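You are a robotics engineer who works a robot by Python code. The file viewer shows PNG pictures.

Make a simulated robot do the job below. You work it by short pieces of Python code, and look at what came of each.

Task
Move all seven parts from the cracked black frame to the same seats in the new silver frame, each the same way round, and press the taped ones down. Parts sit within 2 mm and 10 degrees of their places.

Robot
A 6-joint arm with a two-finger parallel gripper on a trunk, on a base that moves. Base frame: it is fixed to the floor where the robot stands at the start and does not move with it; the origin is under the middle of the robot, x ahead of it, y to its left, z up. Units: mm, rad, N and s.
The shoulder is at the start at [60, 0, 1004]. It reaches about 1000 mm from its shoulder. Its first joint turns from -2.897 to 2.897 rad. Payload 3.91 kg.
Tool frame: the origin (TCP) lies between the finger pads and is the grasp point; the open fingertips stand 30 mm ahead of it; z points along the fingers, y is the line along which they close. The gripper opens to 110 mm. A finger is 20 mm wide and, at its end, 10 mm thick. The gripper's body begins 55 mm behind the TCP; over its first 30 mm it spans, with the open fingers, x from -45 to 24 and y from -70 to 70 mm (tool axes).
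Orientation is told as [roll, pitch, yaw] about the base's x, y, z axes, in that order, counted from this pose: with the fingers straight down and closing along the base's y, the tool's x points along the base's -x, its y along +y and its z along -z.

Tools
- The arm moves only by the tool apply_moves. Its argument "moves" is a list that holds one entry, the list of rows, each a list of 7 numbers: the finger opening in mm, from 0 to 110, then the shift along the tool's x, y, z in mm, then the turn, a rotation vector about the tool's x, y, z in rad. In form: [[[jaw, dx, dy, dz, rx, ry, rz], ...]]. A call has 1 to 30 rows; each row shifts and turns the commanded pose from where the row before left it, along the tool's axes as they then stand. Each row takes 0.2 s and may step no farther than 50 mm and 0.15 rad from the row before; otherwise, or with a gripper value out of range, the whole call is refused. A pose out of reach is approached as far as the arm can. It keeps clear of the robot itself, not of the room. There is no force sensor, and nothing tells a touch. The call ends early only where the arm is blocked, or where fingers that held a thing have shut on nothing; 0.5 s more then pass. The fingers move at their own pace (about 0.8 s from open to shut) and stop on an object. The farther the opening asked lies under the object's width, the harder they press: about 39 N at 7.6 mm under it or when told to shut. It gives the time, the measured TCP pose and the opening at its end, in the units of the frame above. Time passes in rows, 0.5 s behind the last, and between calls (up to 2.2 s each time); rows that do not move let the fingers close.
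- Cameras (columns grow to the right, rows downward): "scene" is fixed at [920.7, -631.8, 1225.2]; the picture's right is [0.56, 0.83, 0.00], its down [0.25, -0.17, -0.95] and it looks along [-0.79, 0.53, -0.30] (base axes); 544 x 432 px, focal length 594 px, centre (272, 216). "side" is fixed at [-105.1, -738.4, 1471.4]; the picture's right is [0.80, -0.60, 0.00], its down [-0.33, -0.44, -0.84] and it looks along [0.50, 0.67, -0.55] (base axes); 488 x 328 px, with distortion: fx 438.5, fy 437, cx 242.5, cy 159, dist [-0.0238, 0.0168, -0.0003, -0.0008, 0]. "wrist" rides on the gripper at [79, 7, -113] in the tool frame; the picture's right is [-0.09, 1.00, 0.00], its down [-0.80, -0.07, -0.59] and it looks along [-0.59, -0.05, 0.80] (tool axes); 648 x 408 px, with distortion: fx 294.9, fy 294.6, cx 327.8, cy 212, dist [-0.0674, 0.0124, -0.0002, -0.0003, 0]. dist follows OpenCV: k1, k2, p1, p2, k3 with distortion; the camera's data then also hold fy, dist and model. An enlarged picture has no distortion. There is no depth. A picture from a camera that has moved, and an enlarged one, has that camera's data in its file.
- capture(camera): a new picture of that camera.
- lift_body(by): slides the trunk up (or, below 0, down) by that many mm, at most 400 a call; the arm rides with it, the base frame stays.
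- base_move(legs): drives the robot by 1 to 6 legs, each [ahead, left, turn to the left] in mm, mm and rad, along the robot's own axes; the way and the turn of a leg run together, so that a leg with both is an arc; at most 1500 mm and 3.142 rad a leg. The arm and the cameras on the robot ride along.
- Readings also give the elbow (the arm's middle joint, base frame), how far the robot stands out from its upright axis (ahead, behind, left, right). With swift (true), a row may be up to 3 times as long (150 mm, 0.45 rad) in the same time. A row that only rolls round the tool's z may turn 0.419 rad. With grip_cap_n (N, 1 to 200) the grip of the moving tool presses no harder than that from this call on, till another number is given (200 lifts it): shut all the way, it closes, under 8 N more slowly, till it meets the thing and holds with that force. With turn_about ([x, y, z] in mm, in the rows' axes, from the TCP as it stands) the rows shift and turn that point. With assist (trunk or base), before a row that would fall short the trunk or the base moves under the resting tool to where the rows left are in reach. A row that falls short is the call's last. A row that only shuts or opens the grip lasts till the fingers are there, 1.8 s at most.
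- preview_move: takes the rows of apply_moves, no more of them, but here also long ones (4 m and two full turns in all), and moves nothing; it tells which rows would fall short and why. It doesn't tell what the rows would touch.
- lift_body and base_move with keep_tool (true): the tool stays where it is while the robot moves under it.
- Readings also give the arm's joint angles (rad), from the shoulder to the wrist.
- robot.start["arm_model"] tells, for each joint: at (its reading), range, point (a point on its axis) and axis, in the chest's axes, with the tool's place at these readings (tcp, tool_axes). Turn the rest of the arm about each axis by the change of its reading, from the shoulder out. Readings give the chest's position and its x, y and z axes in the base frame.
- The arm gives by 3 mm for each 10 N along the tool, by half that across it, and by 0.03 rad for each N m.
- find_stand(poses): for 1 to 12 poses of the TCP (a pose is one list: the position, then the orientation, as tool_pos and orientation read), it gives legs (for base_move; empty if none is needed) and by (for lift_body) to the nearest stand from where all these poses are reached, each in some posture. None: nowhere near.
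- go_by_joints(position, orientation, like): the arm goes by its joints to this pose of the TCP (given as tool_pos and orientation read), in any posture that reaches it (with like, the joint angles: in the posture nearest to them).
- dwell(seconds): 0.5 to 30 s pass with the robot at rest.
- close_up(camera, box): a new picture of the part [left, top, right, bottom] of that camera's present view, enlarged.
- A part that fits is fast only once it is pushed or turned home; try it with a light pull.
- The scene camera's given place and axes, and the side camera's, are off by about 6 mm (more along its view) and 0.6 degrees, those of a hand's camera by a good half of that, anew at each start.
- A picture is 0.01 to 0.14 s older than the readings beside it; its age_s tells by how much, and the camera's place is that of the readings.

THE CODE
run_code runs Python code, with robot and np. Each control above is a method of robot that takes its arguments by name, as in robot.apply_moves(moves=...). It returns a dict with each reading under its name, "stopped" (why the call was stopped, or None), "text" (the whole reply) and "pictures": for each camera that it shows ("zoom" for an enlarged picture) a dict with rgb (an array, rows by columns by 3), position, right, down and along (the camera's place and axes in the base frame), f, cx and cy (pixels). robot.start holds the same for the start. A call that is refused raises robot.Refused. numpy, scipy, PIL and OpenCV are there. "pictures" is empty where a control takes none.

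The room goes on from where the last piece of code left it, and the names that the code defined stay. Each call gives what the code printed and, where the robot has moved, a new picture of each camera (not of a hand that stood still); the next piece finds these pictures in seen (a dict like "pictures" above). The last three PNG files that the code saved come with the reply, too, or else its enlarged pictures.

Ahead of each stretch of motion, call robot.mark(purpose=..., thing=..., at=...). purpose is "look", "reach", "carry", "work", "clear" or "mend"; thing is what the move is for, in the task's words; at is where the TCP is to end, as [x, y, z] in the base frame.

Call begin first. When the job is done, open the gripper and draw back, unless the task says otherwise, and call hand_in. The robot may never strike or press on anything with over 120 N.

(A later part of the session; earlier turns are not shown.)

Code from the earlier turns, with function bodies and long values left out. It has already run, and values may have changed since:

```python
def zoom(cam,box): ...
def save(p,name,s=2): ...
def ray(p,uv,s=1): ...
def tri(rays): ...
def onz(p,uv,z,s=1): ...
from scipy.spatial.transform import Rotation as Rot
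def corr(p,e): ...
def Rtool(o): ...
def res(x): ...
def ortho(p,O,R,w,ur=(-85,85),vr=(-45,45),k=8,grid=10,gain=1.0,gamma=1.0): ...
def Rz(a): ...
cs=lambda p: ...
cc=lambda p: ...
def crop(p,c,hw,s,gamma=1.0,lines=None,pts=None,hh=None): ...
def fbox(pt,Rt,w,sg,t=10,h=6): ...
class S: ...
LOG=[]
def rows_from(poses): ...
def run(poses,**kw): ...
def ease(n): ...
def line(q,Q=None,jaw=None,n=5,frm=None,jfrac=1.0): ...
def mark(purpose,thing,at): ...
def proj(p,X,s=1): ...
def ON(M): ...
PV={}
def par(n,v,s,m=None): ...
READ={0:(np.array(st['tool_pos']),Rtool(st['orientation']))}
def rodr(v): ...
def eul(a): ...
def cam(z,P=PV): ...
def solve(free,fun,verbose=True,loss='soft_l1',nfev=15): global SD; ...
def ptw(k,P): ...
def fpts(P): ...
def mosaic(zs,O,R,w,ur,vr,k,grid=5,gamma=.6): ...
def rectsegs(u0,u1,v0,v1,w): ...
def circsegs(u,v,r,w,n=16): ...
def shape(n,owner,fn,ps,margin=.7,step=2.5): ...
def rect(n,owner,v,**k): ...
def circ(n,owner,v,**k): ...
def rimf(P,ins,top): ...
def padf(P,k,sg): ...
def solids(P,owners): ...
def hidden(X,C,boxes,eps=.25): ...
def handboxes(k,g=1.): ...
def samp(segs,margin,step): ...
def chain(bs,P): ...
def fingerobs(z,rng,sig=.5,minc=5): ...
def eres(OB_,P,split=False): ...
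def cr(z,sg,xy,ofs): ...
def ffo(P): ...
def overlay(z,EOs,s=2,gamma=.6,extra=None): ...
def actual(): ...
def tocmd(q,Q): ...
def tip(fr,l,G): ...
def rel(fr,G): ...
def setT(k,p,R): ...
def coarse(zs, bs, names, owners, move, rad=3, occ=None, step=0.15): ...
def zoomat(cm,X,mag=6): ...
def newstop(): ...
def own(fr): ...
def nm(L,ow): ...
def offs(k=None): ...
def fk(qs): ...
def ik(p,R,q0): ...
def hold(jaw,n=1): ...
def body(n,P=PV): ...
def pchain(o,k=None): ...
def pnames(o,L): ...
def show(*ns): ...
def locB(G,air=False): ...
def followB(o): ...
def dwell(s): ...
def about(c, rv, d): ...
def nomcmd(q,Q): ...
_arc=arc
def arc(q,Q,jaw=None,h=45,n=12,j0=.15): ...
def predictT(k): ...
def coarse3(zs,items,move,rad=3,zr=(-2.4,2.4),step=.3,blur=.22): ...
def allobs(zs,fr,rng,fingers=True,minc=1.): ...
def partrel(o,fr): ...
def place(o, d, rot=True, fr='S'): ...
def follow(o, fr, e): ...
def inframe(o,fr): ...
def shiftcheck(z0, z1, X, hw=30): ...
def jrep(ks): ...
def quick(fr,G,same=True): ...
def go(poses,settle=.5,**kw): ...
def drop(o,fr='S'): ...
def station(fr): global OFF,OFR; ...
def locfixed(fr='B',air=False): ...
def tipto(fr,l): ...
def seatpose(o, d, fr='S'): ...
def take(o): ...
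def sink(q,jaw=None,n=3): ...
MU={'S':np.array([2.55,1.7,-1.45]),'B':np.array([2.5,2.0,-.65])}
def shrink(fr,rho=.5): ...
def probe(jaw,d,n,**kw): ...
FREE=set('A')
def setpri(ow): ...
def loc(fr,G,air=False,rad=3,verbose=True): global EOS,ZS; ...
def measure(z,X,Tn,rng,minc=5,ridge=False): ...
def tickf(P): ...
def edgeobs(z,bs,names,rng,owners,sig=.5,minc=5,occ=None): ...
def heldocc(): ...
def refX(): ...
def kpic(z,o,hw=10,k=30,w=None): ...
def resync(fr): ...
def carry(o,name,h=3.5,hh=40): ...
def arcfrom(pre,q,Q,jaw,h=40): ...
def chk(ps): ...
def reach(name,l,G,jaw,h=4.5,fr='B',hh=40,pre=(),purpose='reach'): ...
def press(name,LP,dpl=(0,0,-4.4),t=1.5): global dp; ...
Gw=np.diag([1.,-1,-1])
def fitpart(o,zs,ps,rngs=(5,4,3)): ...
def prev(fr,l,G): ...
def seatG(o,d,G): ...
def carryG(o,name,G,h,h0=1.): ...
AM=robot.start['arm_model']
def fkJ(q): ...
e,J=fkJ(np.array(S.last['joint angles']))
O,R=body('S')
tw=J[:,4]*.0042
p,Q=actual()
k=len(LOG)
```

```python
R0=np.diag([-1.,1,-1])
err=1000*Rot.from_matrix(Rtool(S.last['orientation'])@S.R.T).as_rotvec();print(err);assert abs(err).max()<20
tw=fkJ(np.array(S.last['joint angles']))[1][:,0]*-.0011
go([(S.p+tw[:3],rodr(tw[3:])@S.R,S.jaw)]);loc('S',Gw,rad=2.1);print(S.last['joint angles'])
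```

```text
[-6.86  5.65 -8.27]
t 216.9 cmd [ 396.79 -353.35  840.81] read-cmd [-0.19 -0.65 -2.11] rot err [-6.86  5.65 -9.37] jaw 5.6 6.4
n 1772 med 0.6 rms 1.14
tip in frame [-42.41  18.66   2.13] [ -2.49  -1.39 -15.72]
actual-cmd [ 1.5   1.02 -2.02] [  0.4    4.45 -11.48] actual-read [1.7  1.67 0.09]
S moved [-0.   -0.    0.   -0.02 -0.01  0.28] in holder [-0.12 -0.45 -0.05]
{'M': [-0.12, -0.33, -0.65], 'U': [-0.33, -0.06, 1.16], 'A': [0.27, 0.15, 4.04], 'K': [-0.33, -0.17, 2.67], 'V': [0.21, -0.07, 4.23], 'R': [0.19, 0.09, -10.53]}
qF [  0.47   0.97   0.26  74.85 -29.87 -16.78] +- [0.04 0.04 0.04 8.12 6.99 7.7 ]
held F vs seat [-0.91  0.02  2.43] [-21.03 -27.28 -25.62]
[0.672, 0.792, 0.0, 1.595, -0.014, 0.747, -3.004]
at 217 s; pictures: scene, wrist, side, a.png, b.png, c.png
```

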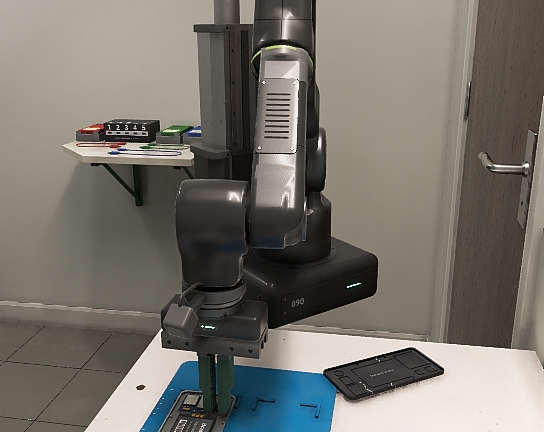

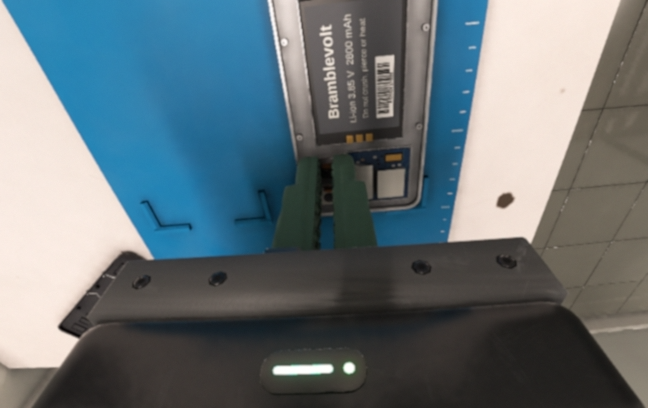

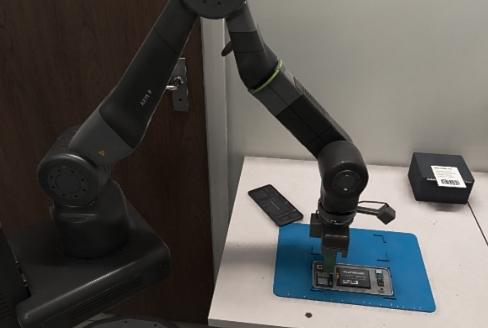

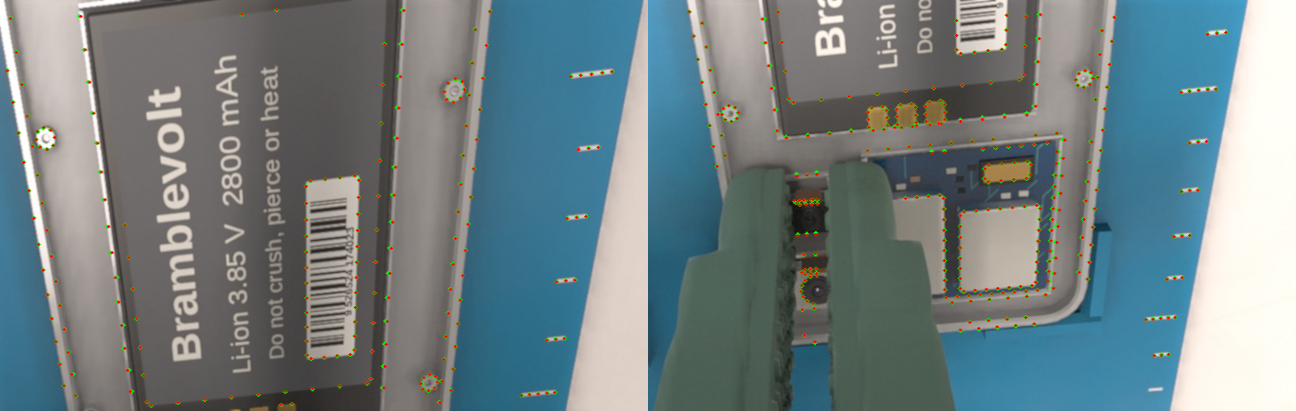

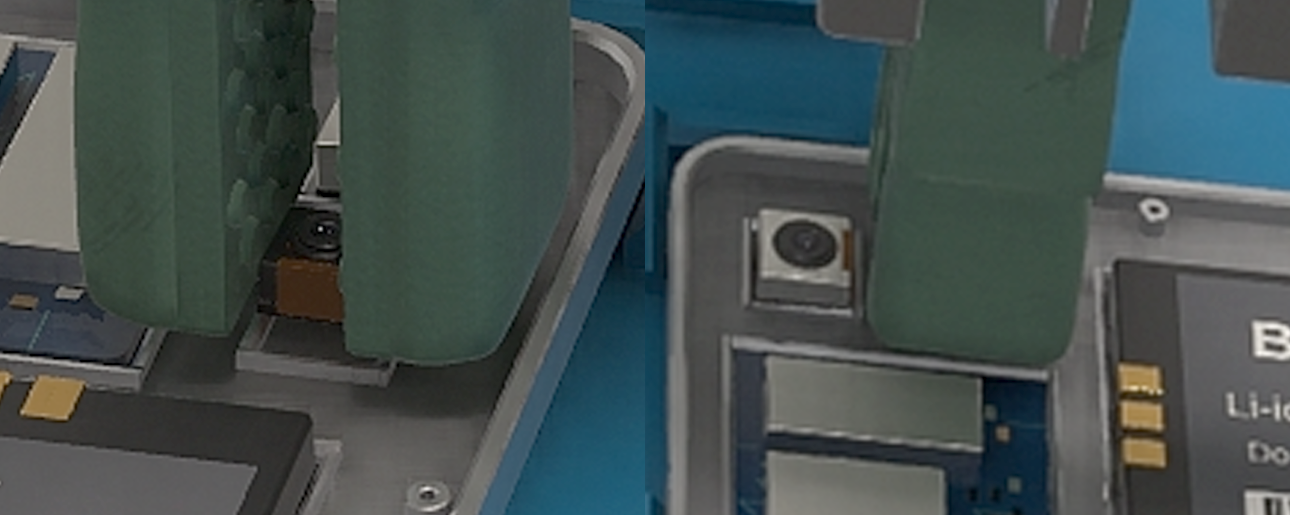

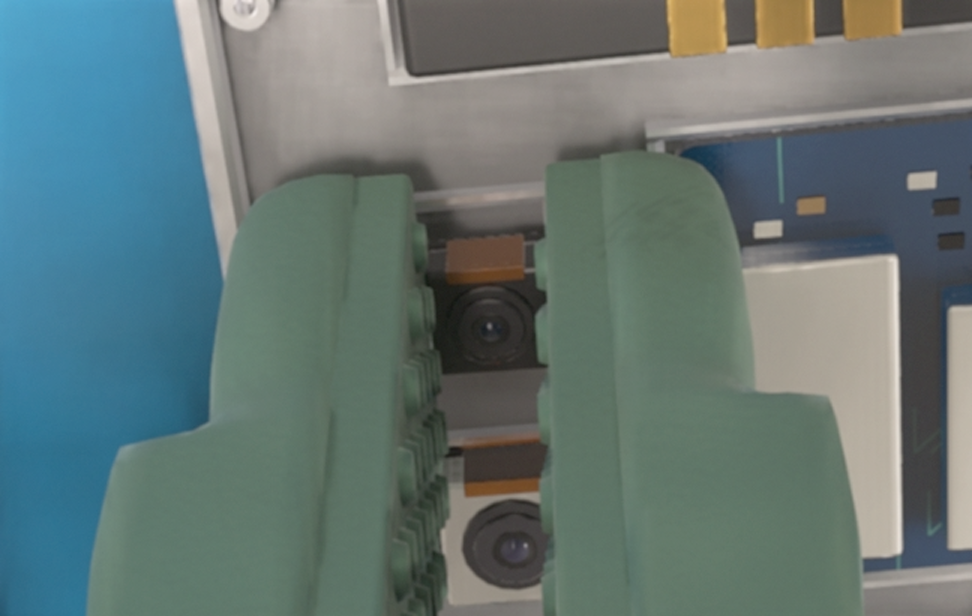

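```python
O,R=body('S');go([(S.p+R@[.45,-.08,-.45],S.R,S.jaw)]);loc('S',Gw,rad=2.1);print(S.last['joint angles'])
```

```text
t 217.7 cmd [ 397.06 -353.73  840.36] read-cmd [-0.46 -0.27 -1.66] rot err [-6.86  5.65 -9.37] jaw 5.6 6.4
n 1768 med 0.6 rms 1.14
tip in frame [-42.41  18.65   2.13] [ -2.53  -1.44 -15.73]
actual-cmd [ 1.23  1.4  -1.58] [  0.32   4.45 -11.5 ] actual-read [1.69 1.67 0.08]
S moved [ 0.    0.    0.   -0.02 -0.   -0.01] in holder [-0.12 -0.45 -0.05]
{'M': [-0.12, -0.33, -0.5], 'U': [-0.31, -0.06, 0.35], 'A': [0.26, 0.16, 4.01], 'K': [-0.33, -0.17, 2.54], 'V': [0.21, -0.07, 4.11], 'R': [0.18, 0.09, -11.6]}
qF [  0.48   0.96   0.27  74.5  -29.18 -16.74] +- [0.04 0.04 0.04 8.19 7.09 7.83]
held F vs seat [-0.9   0.01  2.44] [-21.41 -26.63 -25.65]
[0.672, 0.792, 0.0, 1.595, -0.014, 0.747, -3.004]
at 218 s; pictures: scene, wrist, side, a.png, b.png, c.png
```

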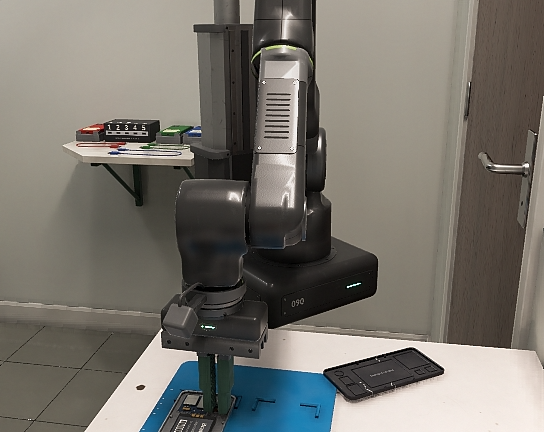

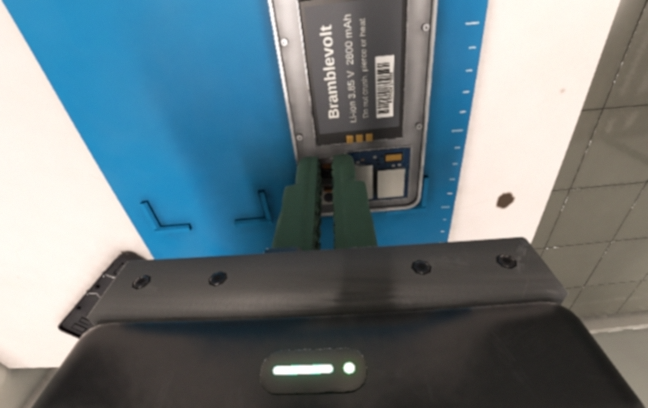

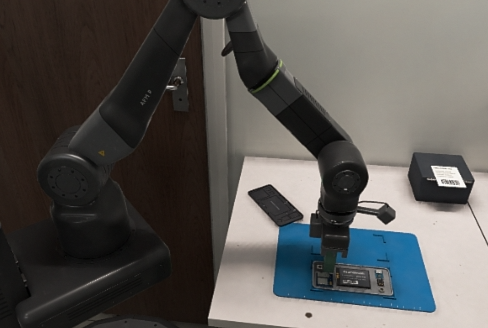

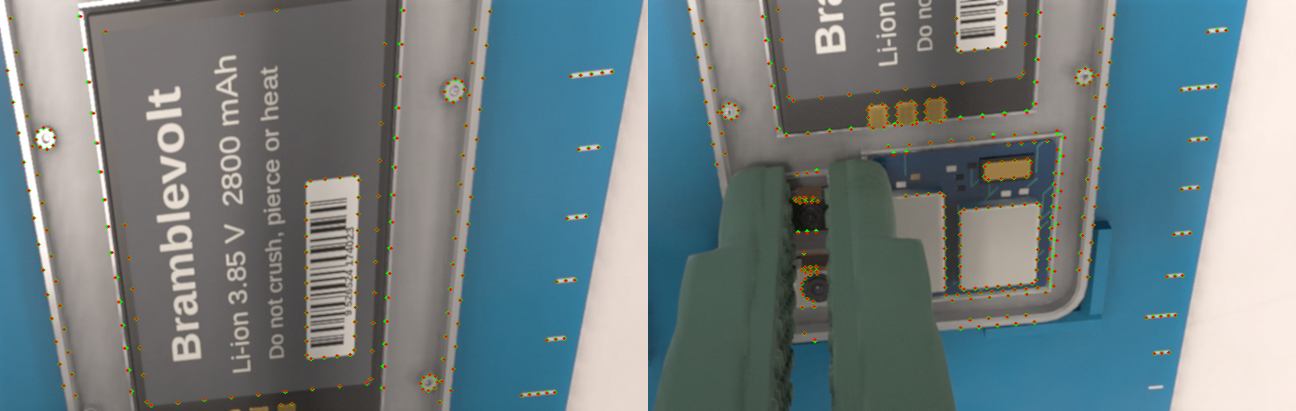

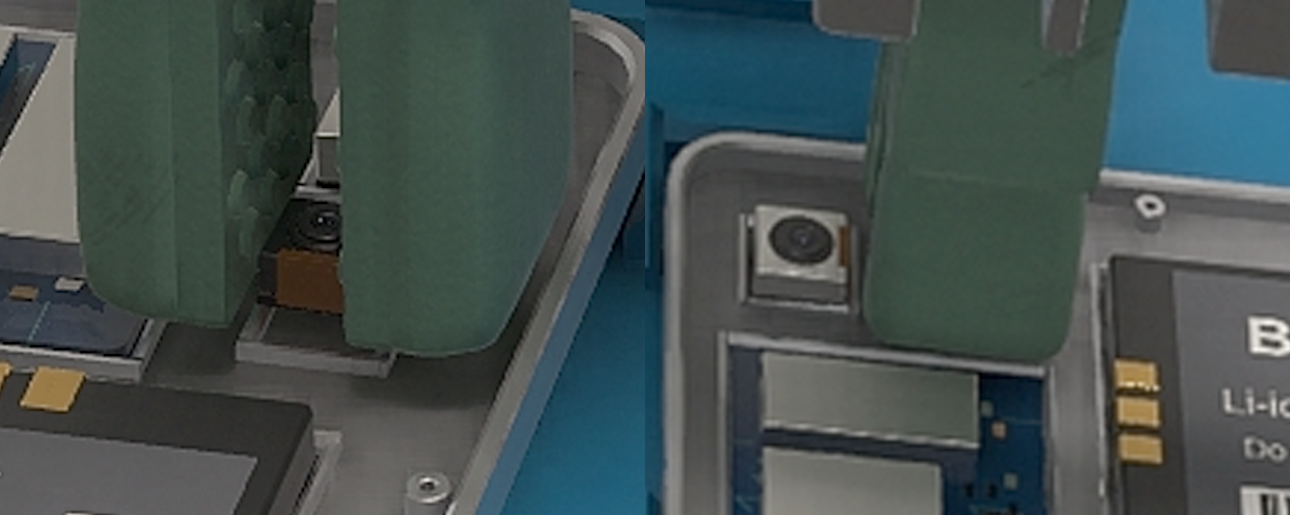

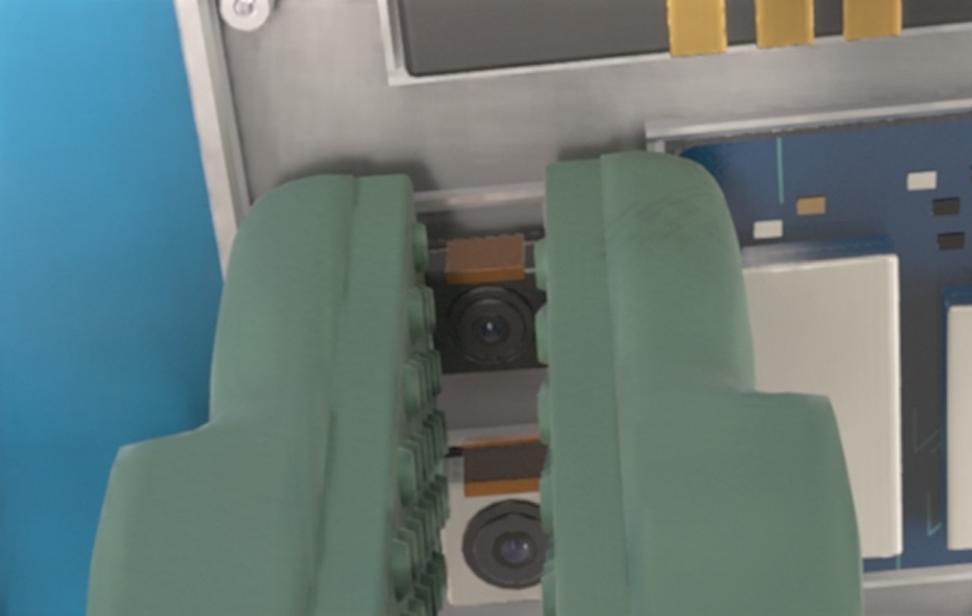

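```python
O,R=body('S');go([(S.p+R@[.25,0,0],S.R,S.jaw)]);loc('S',Gw,rad=2.1);print(S.last['joint angles'])
```

```text
t 219.0 cmd [ 397.23 -353.91  840.36] read-cmd [-0.33 -0.09 -1.16] rot err [ -8.26   7.08 -10.38] jaw 5.6 6.4
n 1765 med 0.6 rms 1.15
tip in frame [-41.86  18.86   1.8 ] [ -3.31  -1.81 -15.67]
actual-cmd [ 1.62  1.35 -1.91] [ -0.54   4.73 -11.52] actual-read [ 1.95  1.44 -0.75]
S moved [ 0.01 -0.01 -0.   -0.02 -0.04 -0.08] in holder [-0.1  -0.45 -0.05]
{'M': [-0.14, -0.34, -1.5], 'U': [-0.32, -0.06, 0.81], 'A': [0.25, 0.16, 4.24], 'K': [-0.35, -0.17, 2.12], 'V': [0.2, -0.07, 3.99], 'R': [0.19, 0.08, -12.42]}
qF [  0.45   0.96   0.26  76.24 -31.93 -16.7 ] +- [0.04 0.04 0.04 7.88 7.02 7.49]
held F vs seat [-0.37  0.22  2.09] [-20.5  -29.76 -25.28]
[0.672, 0.794, 0.0, 1.593, -0.014, 0.747, -3.004]
at 219 s; pictures: scene, wrist, side, a.png, b.png, c.png
```

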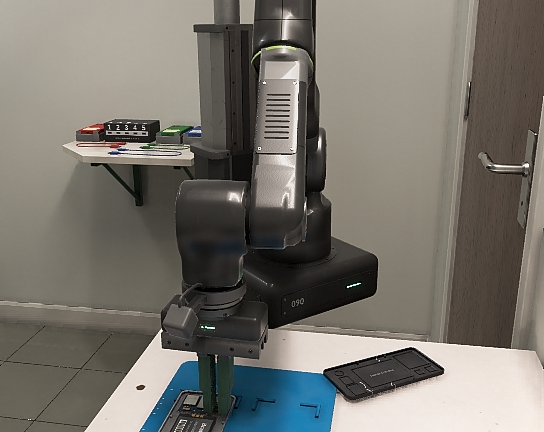

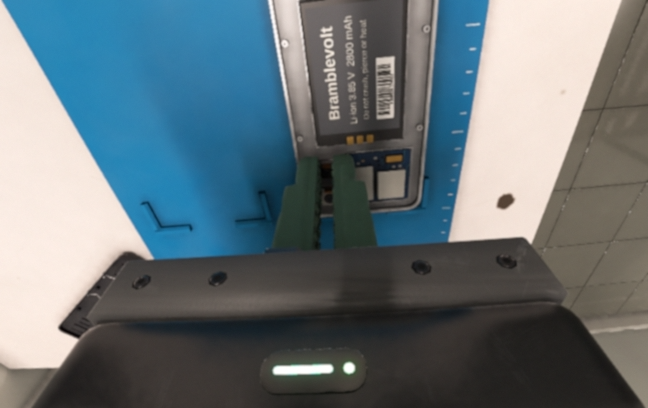

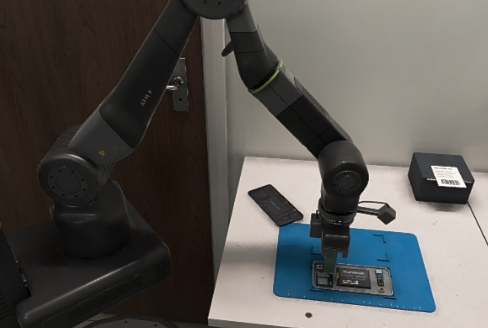

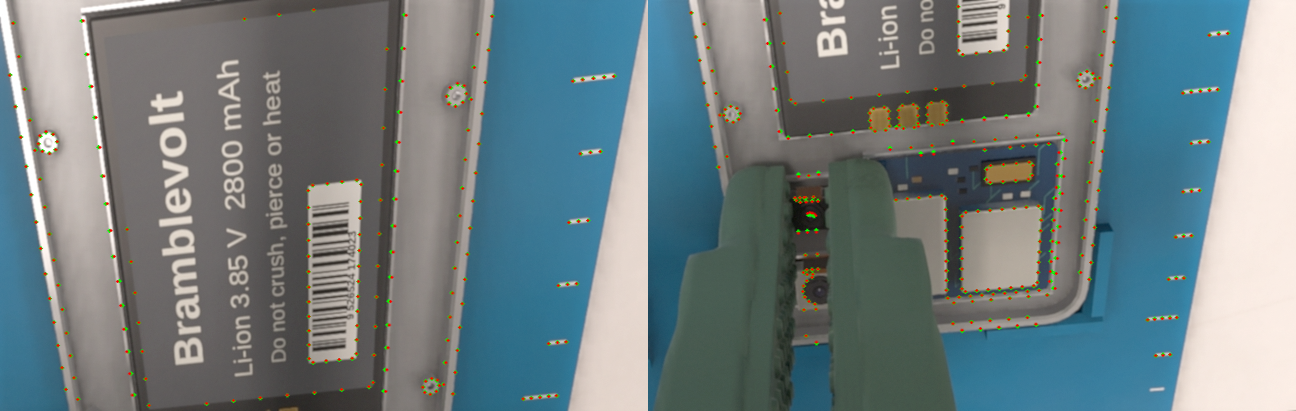

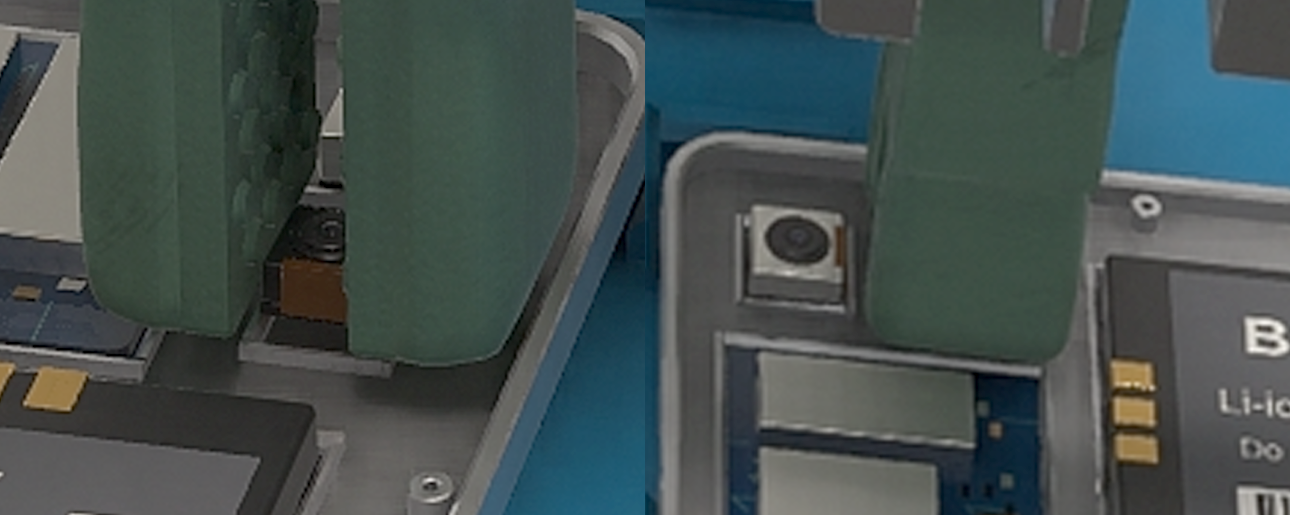

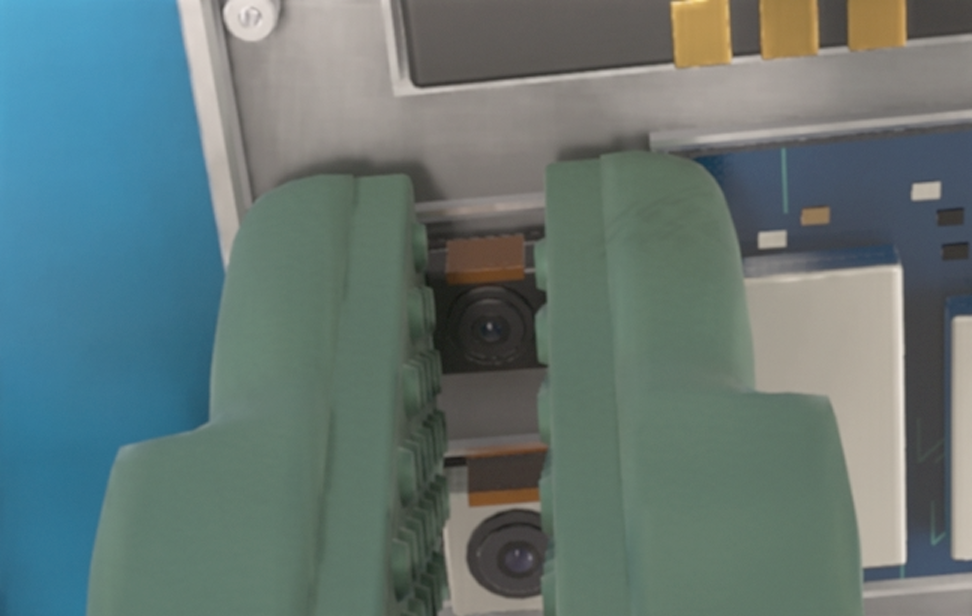

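```python
drop('F');mark('clear','front camera',actual()[0]);FREE.add('F')
go(hold(10.1,1));loc('S',Gw,rad=1.5)
```

```text
t 220.3 cmd [ 397.23 -353.91  840.36] read-cmd [-0.03  0.11 -1.26] rot err [-6.16  7.75 -3.36] jaw 10.1 10.3
n 1817 med 0.64 rms 1.1
tip in frame [-41.8   19.27   1.47] [-3.02  0.63 -8.79]
actual-cmd [ 2.    1.56 -2.28] [ 1.22  6.   -5.31] actual-read [ 2.04  1.46 -1.02]
S moved [-0.02  0.01 -0.03  0.07 -0.29 -0.67] in holder [-0.11 -0.46 -0.08]
{'M': [-0.07, -0.38, -2.57], 'U': [-0.35, -0.09, 0.65], 'A': [0.27, 0.16, 4.85], 'K': [-0.35, -0.18, 2.34], 'V': [0.17, -0.07, 4.05], 'R': [0.26, 0.06, -13.64], 'F': [-0.68, 0.14, -6.89]}
qF [-0.68  0.14 -0.02 17.64 -3.15 -6.89] +- [ 0.08  0.06  0.06 14.94 12.91 10.64]
at 220 s; pictures: scene, wrist, side, a.png, b.png, c.png
```

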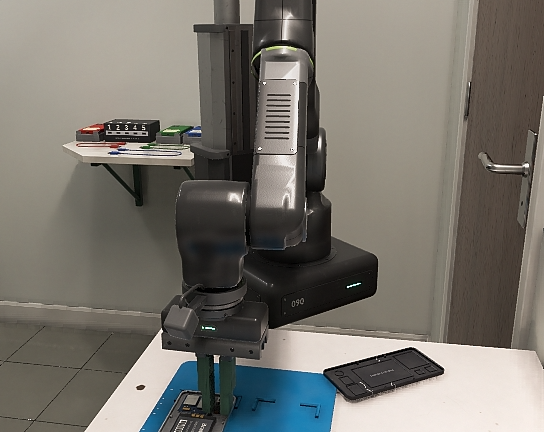

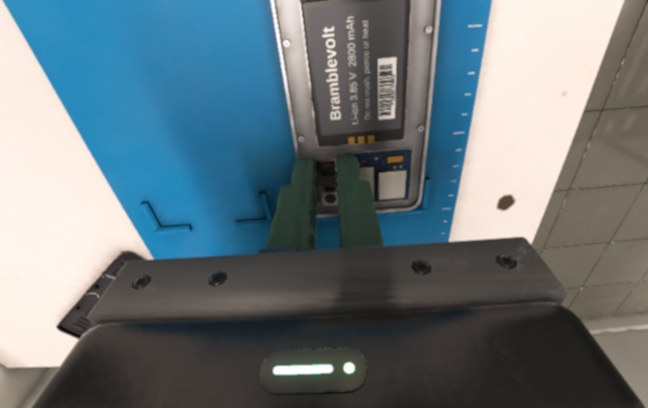

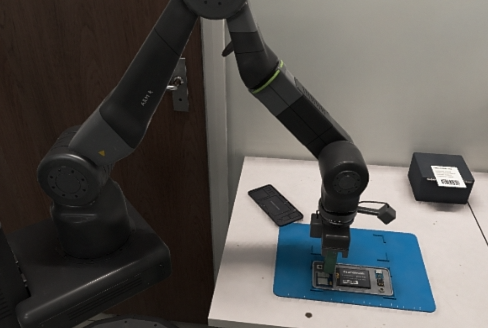

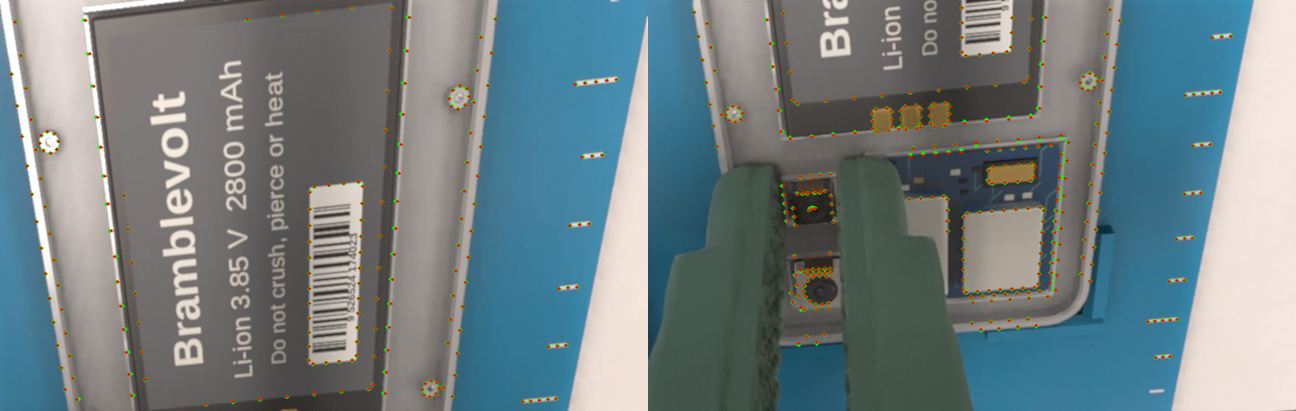

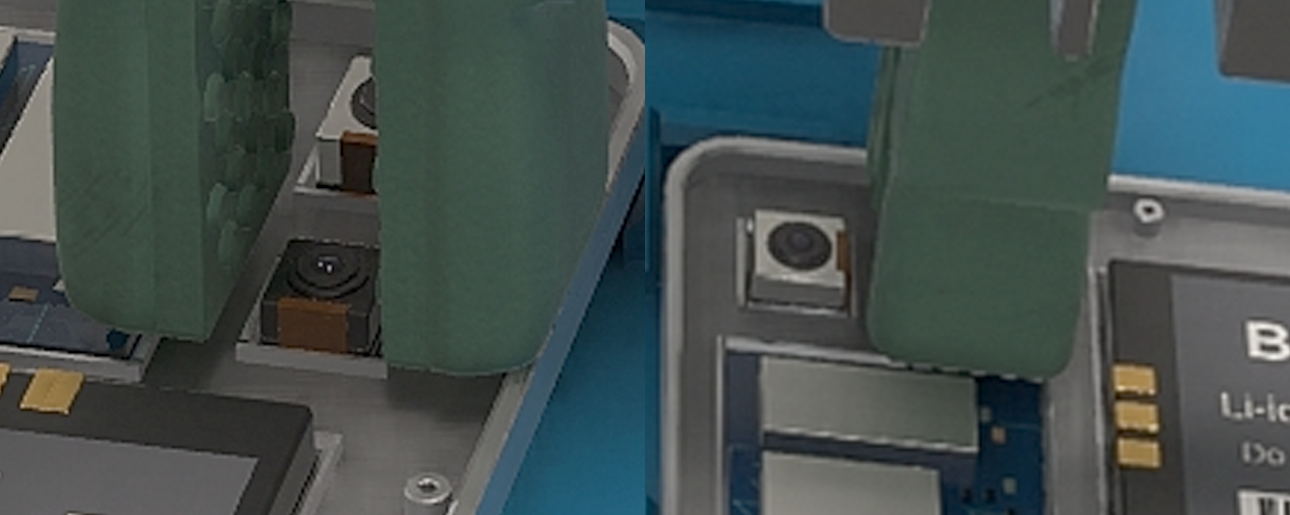

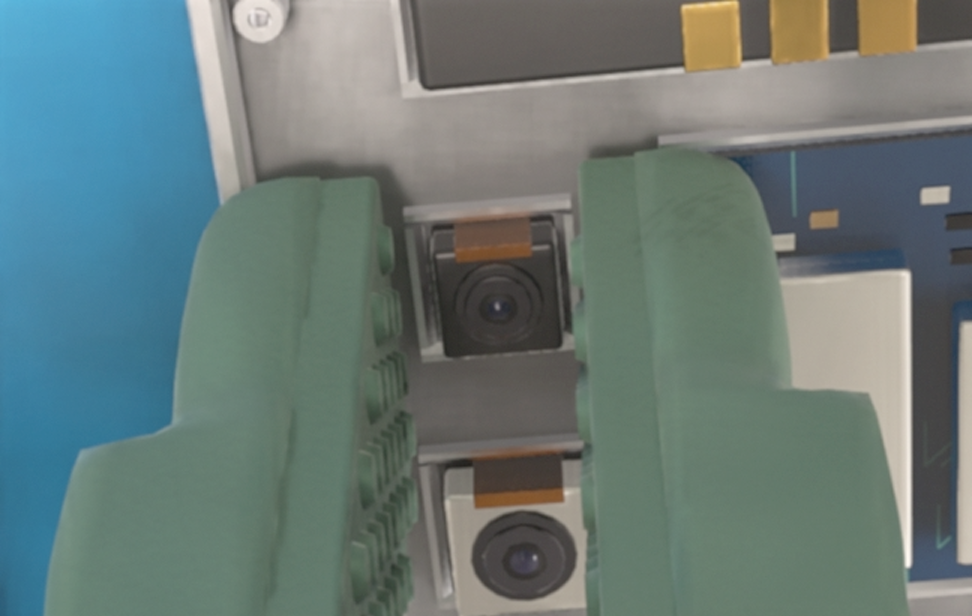

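```python
O,R=body('S');zr=[zoomat(c,O+R@[-52,18.6,0],6) for c in ('scene','side','wrist')]
E1=fitpart('R',zr,[1,1,.5,.1,.1,.1]);E2=fitpart('F',zr,[1,1,.5,.1,.1,.1])
save(np.hstack([crop(cam(z),proj(cam(z),O+R@[-59,18.6,-.5]),hw,650/2/hw,.8,hh=hw)[:640,:645] for z,hw in zip(zr[:2],(55,35))]),'a.png',1)
save(crop(cam(zr[2]),proj(cam(zr[2]),O+R@[-51,18.6,0]),120,3,.8,hh=165),'b.png',1)
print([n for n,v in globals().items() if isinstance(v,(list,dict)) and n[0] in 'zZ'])
```

```text
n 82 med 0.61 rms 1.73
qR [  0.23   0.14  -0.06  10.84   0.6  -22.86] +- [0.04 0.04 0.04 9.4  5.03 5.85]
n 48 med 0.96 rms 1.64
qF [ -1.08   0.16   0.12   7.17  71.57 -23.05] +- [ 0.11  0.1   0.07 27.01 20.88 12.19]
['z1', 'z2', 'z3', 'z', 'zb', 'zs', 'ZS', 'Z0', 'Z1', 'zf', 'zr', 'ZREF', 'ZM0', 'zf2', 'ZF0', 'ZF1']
at 220 s; pictures: a.png, b.png
```

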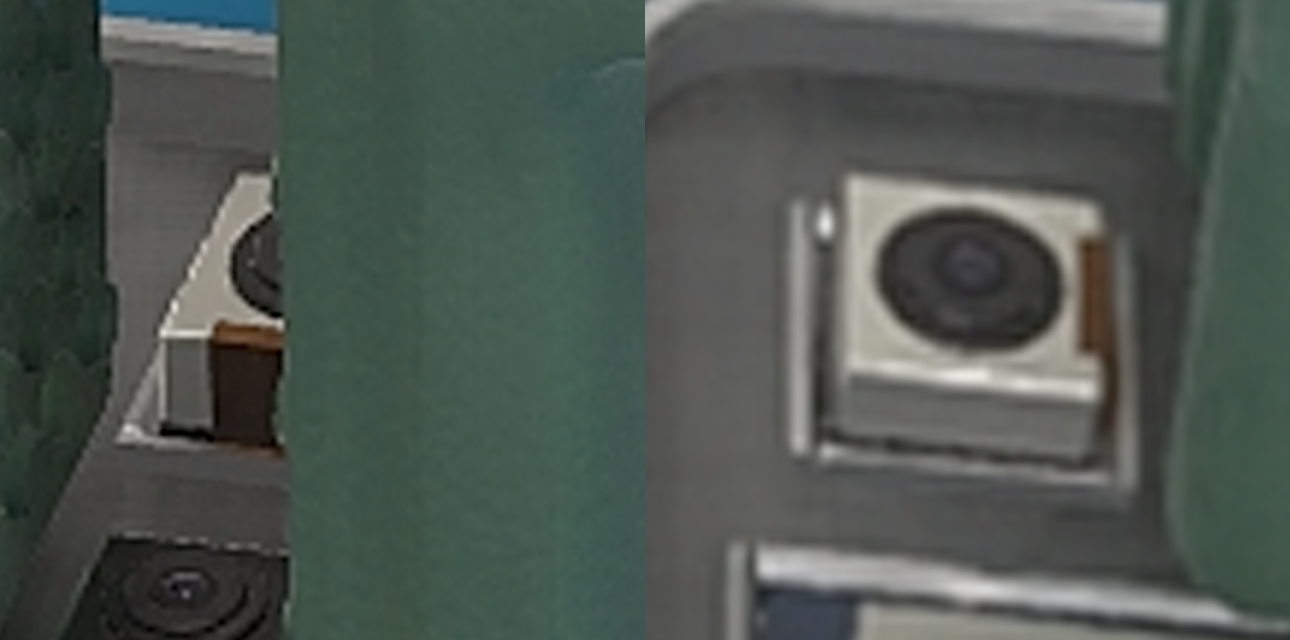

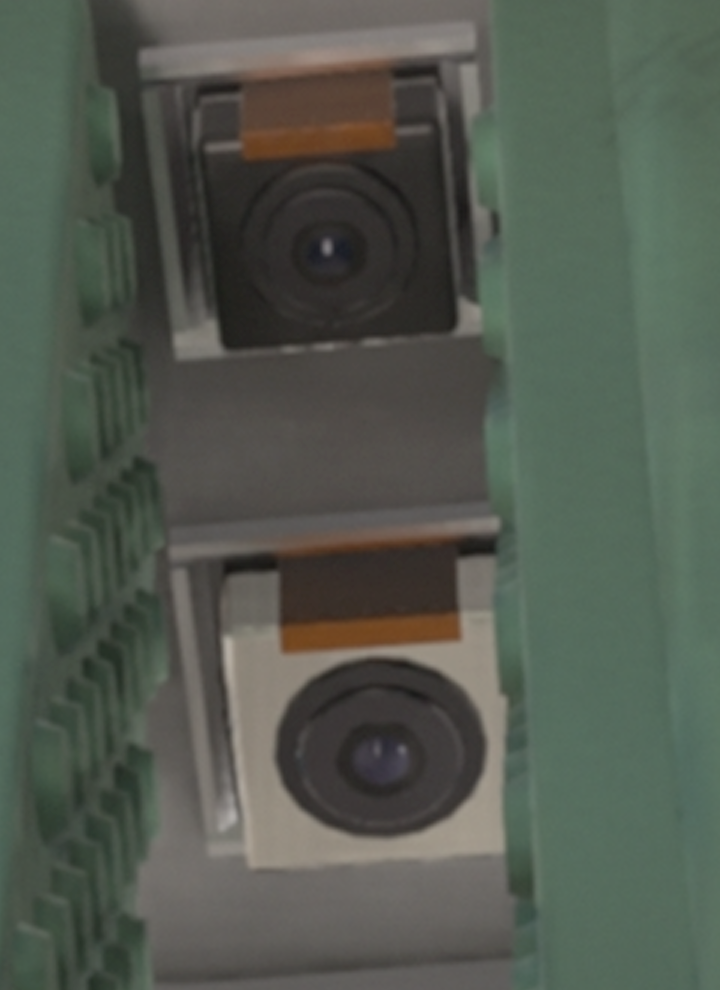

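```python
FREE.discard('F');PV['qF']=np.array([-.55,.14,0,0,0,-.01]);MU['S']=np.array([2.2,1.1,-1.7]);O,R=body('S')
LP=np.array([-41.6,18.8,2.1]);mark('work','front camera',tip('S',LP,Gw)[0])
qc=tipto('S',LP)+shrink('S',.3);qh=qc+[0,0,3.];dp=np.array([0,0,-4.])
go(chk([(S.p+[0,0,1.5],S.R,S.jaw),(qh,S.R,S.jaw),(qh,S.R,2),(qc+[0,0,1.6],S.R,2),(qc,S.R,2)]+[(qc+dp*s,S.R,2) for s in (.35,.75,1)]),settle=1.);loc('S',Gw,rad=1.8)
```

```text
t 223.2 cmd [ 396.9  -354.06  836.59] read-cmd [ 0.3  -0.04  2.91] rot err [-7.59  4.92 -3.37] jaw 2 0.0
n 1746 med 0.63 rms 1.15
tip in frame [-41.55  19.     2.18] [-2.47 -2.91 -8.28]
actual-cmd [2.23 1.39 2.18] [-0.92  3.   -4.86] actual-read [ 1.93  1.44 -0.73]
S moved [-0.   -0.02 -0.02  0.06 -0.1  -0.06] in holder [-0.1  -0.47 -0.1 ]
{'M': [-0.09, -0.37, -0.15], 'U': [-0.37, -0.1, 1.35], 'A': [0.24, 0.16, 4.59], 'K': [-0.36, -0.19, 1.03], 'V': [0.17, -0.09, 3.86], 'R': [0.39, -0.1, -24.5], 'F': [-0.55, 0.14, -10.0]}
at 223 s; pictures: scene, wrist, side, a.png, b.png, c.png
```

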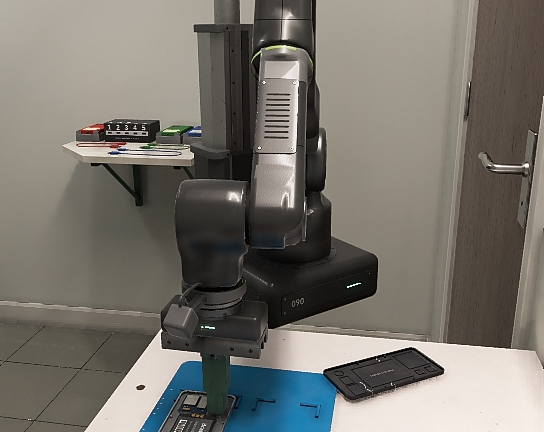

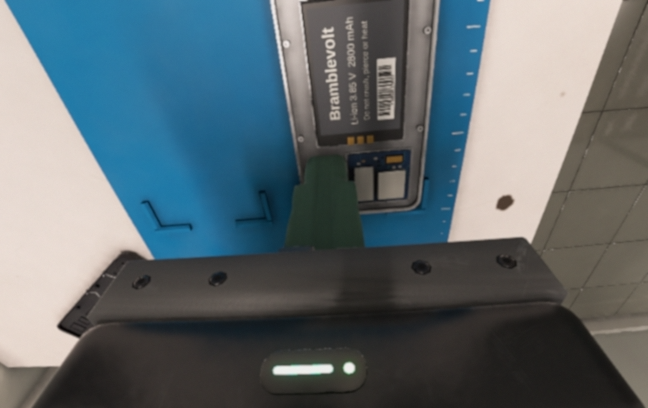

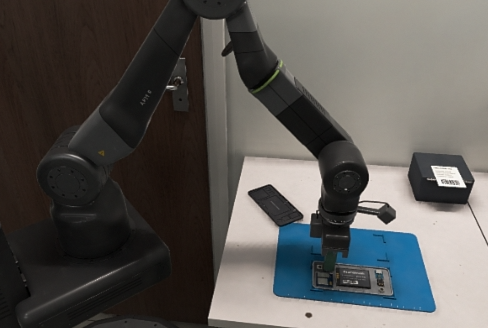

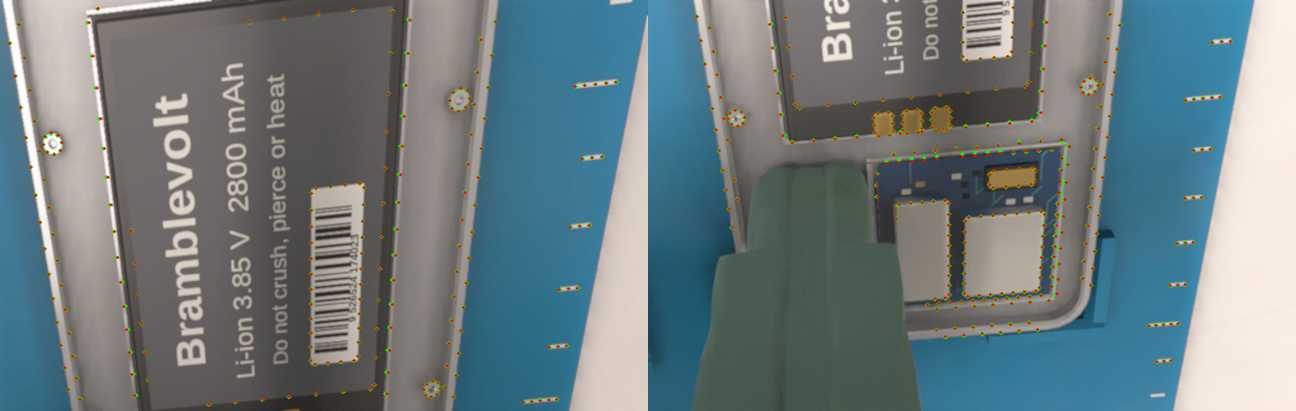

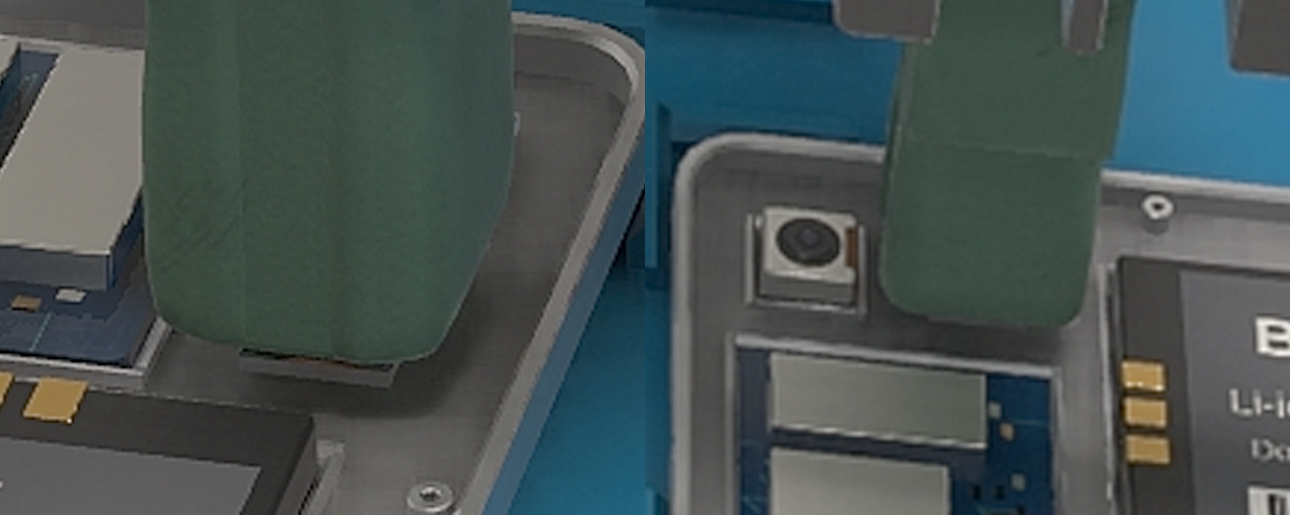

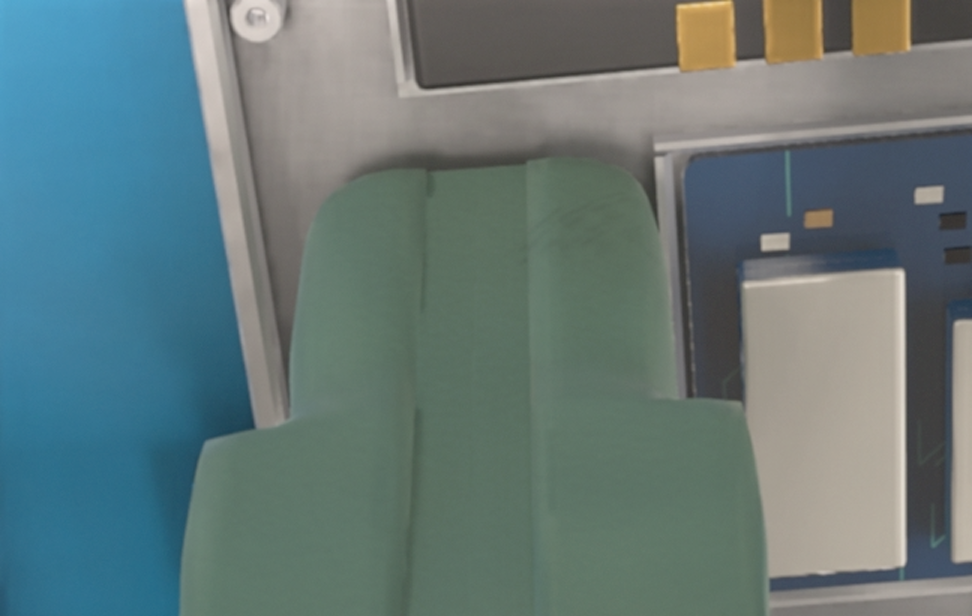

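```python
O,R=body('S');LP=np.array([-59.,18.8,3.1]);mark('work','rear camera',tip('S',LP,Gw)[0])
q0=S.p-dp;qc=q0+R@(LP-[-41.55,19.,2.15]);qa=q0+[0,0,2.2];qh=qc+[0,0,2.2]
s0=S.p;S.p=qa;mid=_arc(qh,S.R,2,2.5,4);S.p=s0
go(chk([(S.p-dp*s,S.R,2) for s in (.4,.95)]+[(qa,S.R,2)]+mid+[(qc+[0,0,.8],S.R,2)]+[(qc+dp*s,S.R,2) for s in (.15,.5,.82,1)]),settle=1.);loc('S',Gw,rad=1.8)
```

```text
t 226.8 cmd [ 384.43 -341.85  837.53] read-cmd [ 1.27 -0.15  2.57] rot err [-4.05  5.61 -2.35] jaw 2 0.0
n 1999 med 0.6 rms 1.17
tip in frame [-59.96  19.41   3.05] [ 0.92  1.83 -9.03]
actual-cmd [2.   2.26 2.08] [ 4.72  3.84 -5.96] actual-read [ 0.73  2.41 -0.49]
S moved [-0.03 -0.08 -0.02 -0.02 -0.15 -0.36] in holder [-0.06 -0.55 -0.11]
{'M': [-0.09, -0.41, -0.37], 'U': [-0.38, -0.07, -1.77], 'A': [0.28, 0.16, 3.96], 'K': [-0.35, -0.14, 3.27], 'V': [0.19, -0.05, 3.85], 'R': [0.39, -0.1, -24.5], 'F': [0.15, 0.65, -3.53]}
at 227 s; pictures: scene, wrist, side, a.png, b.png, c.png
```

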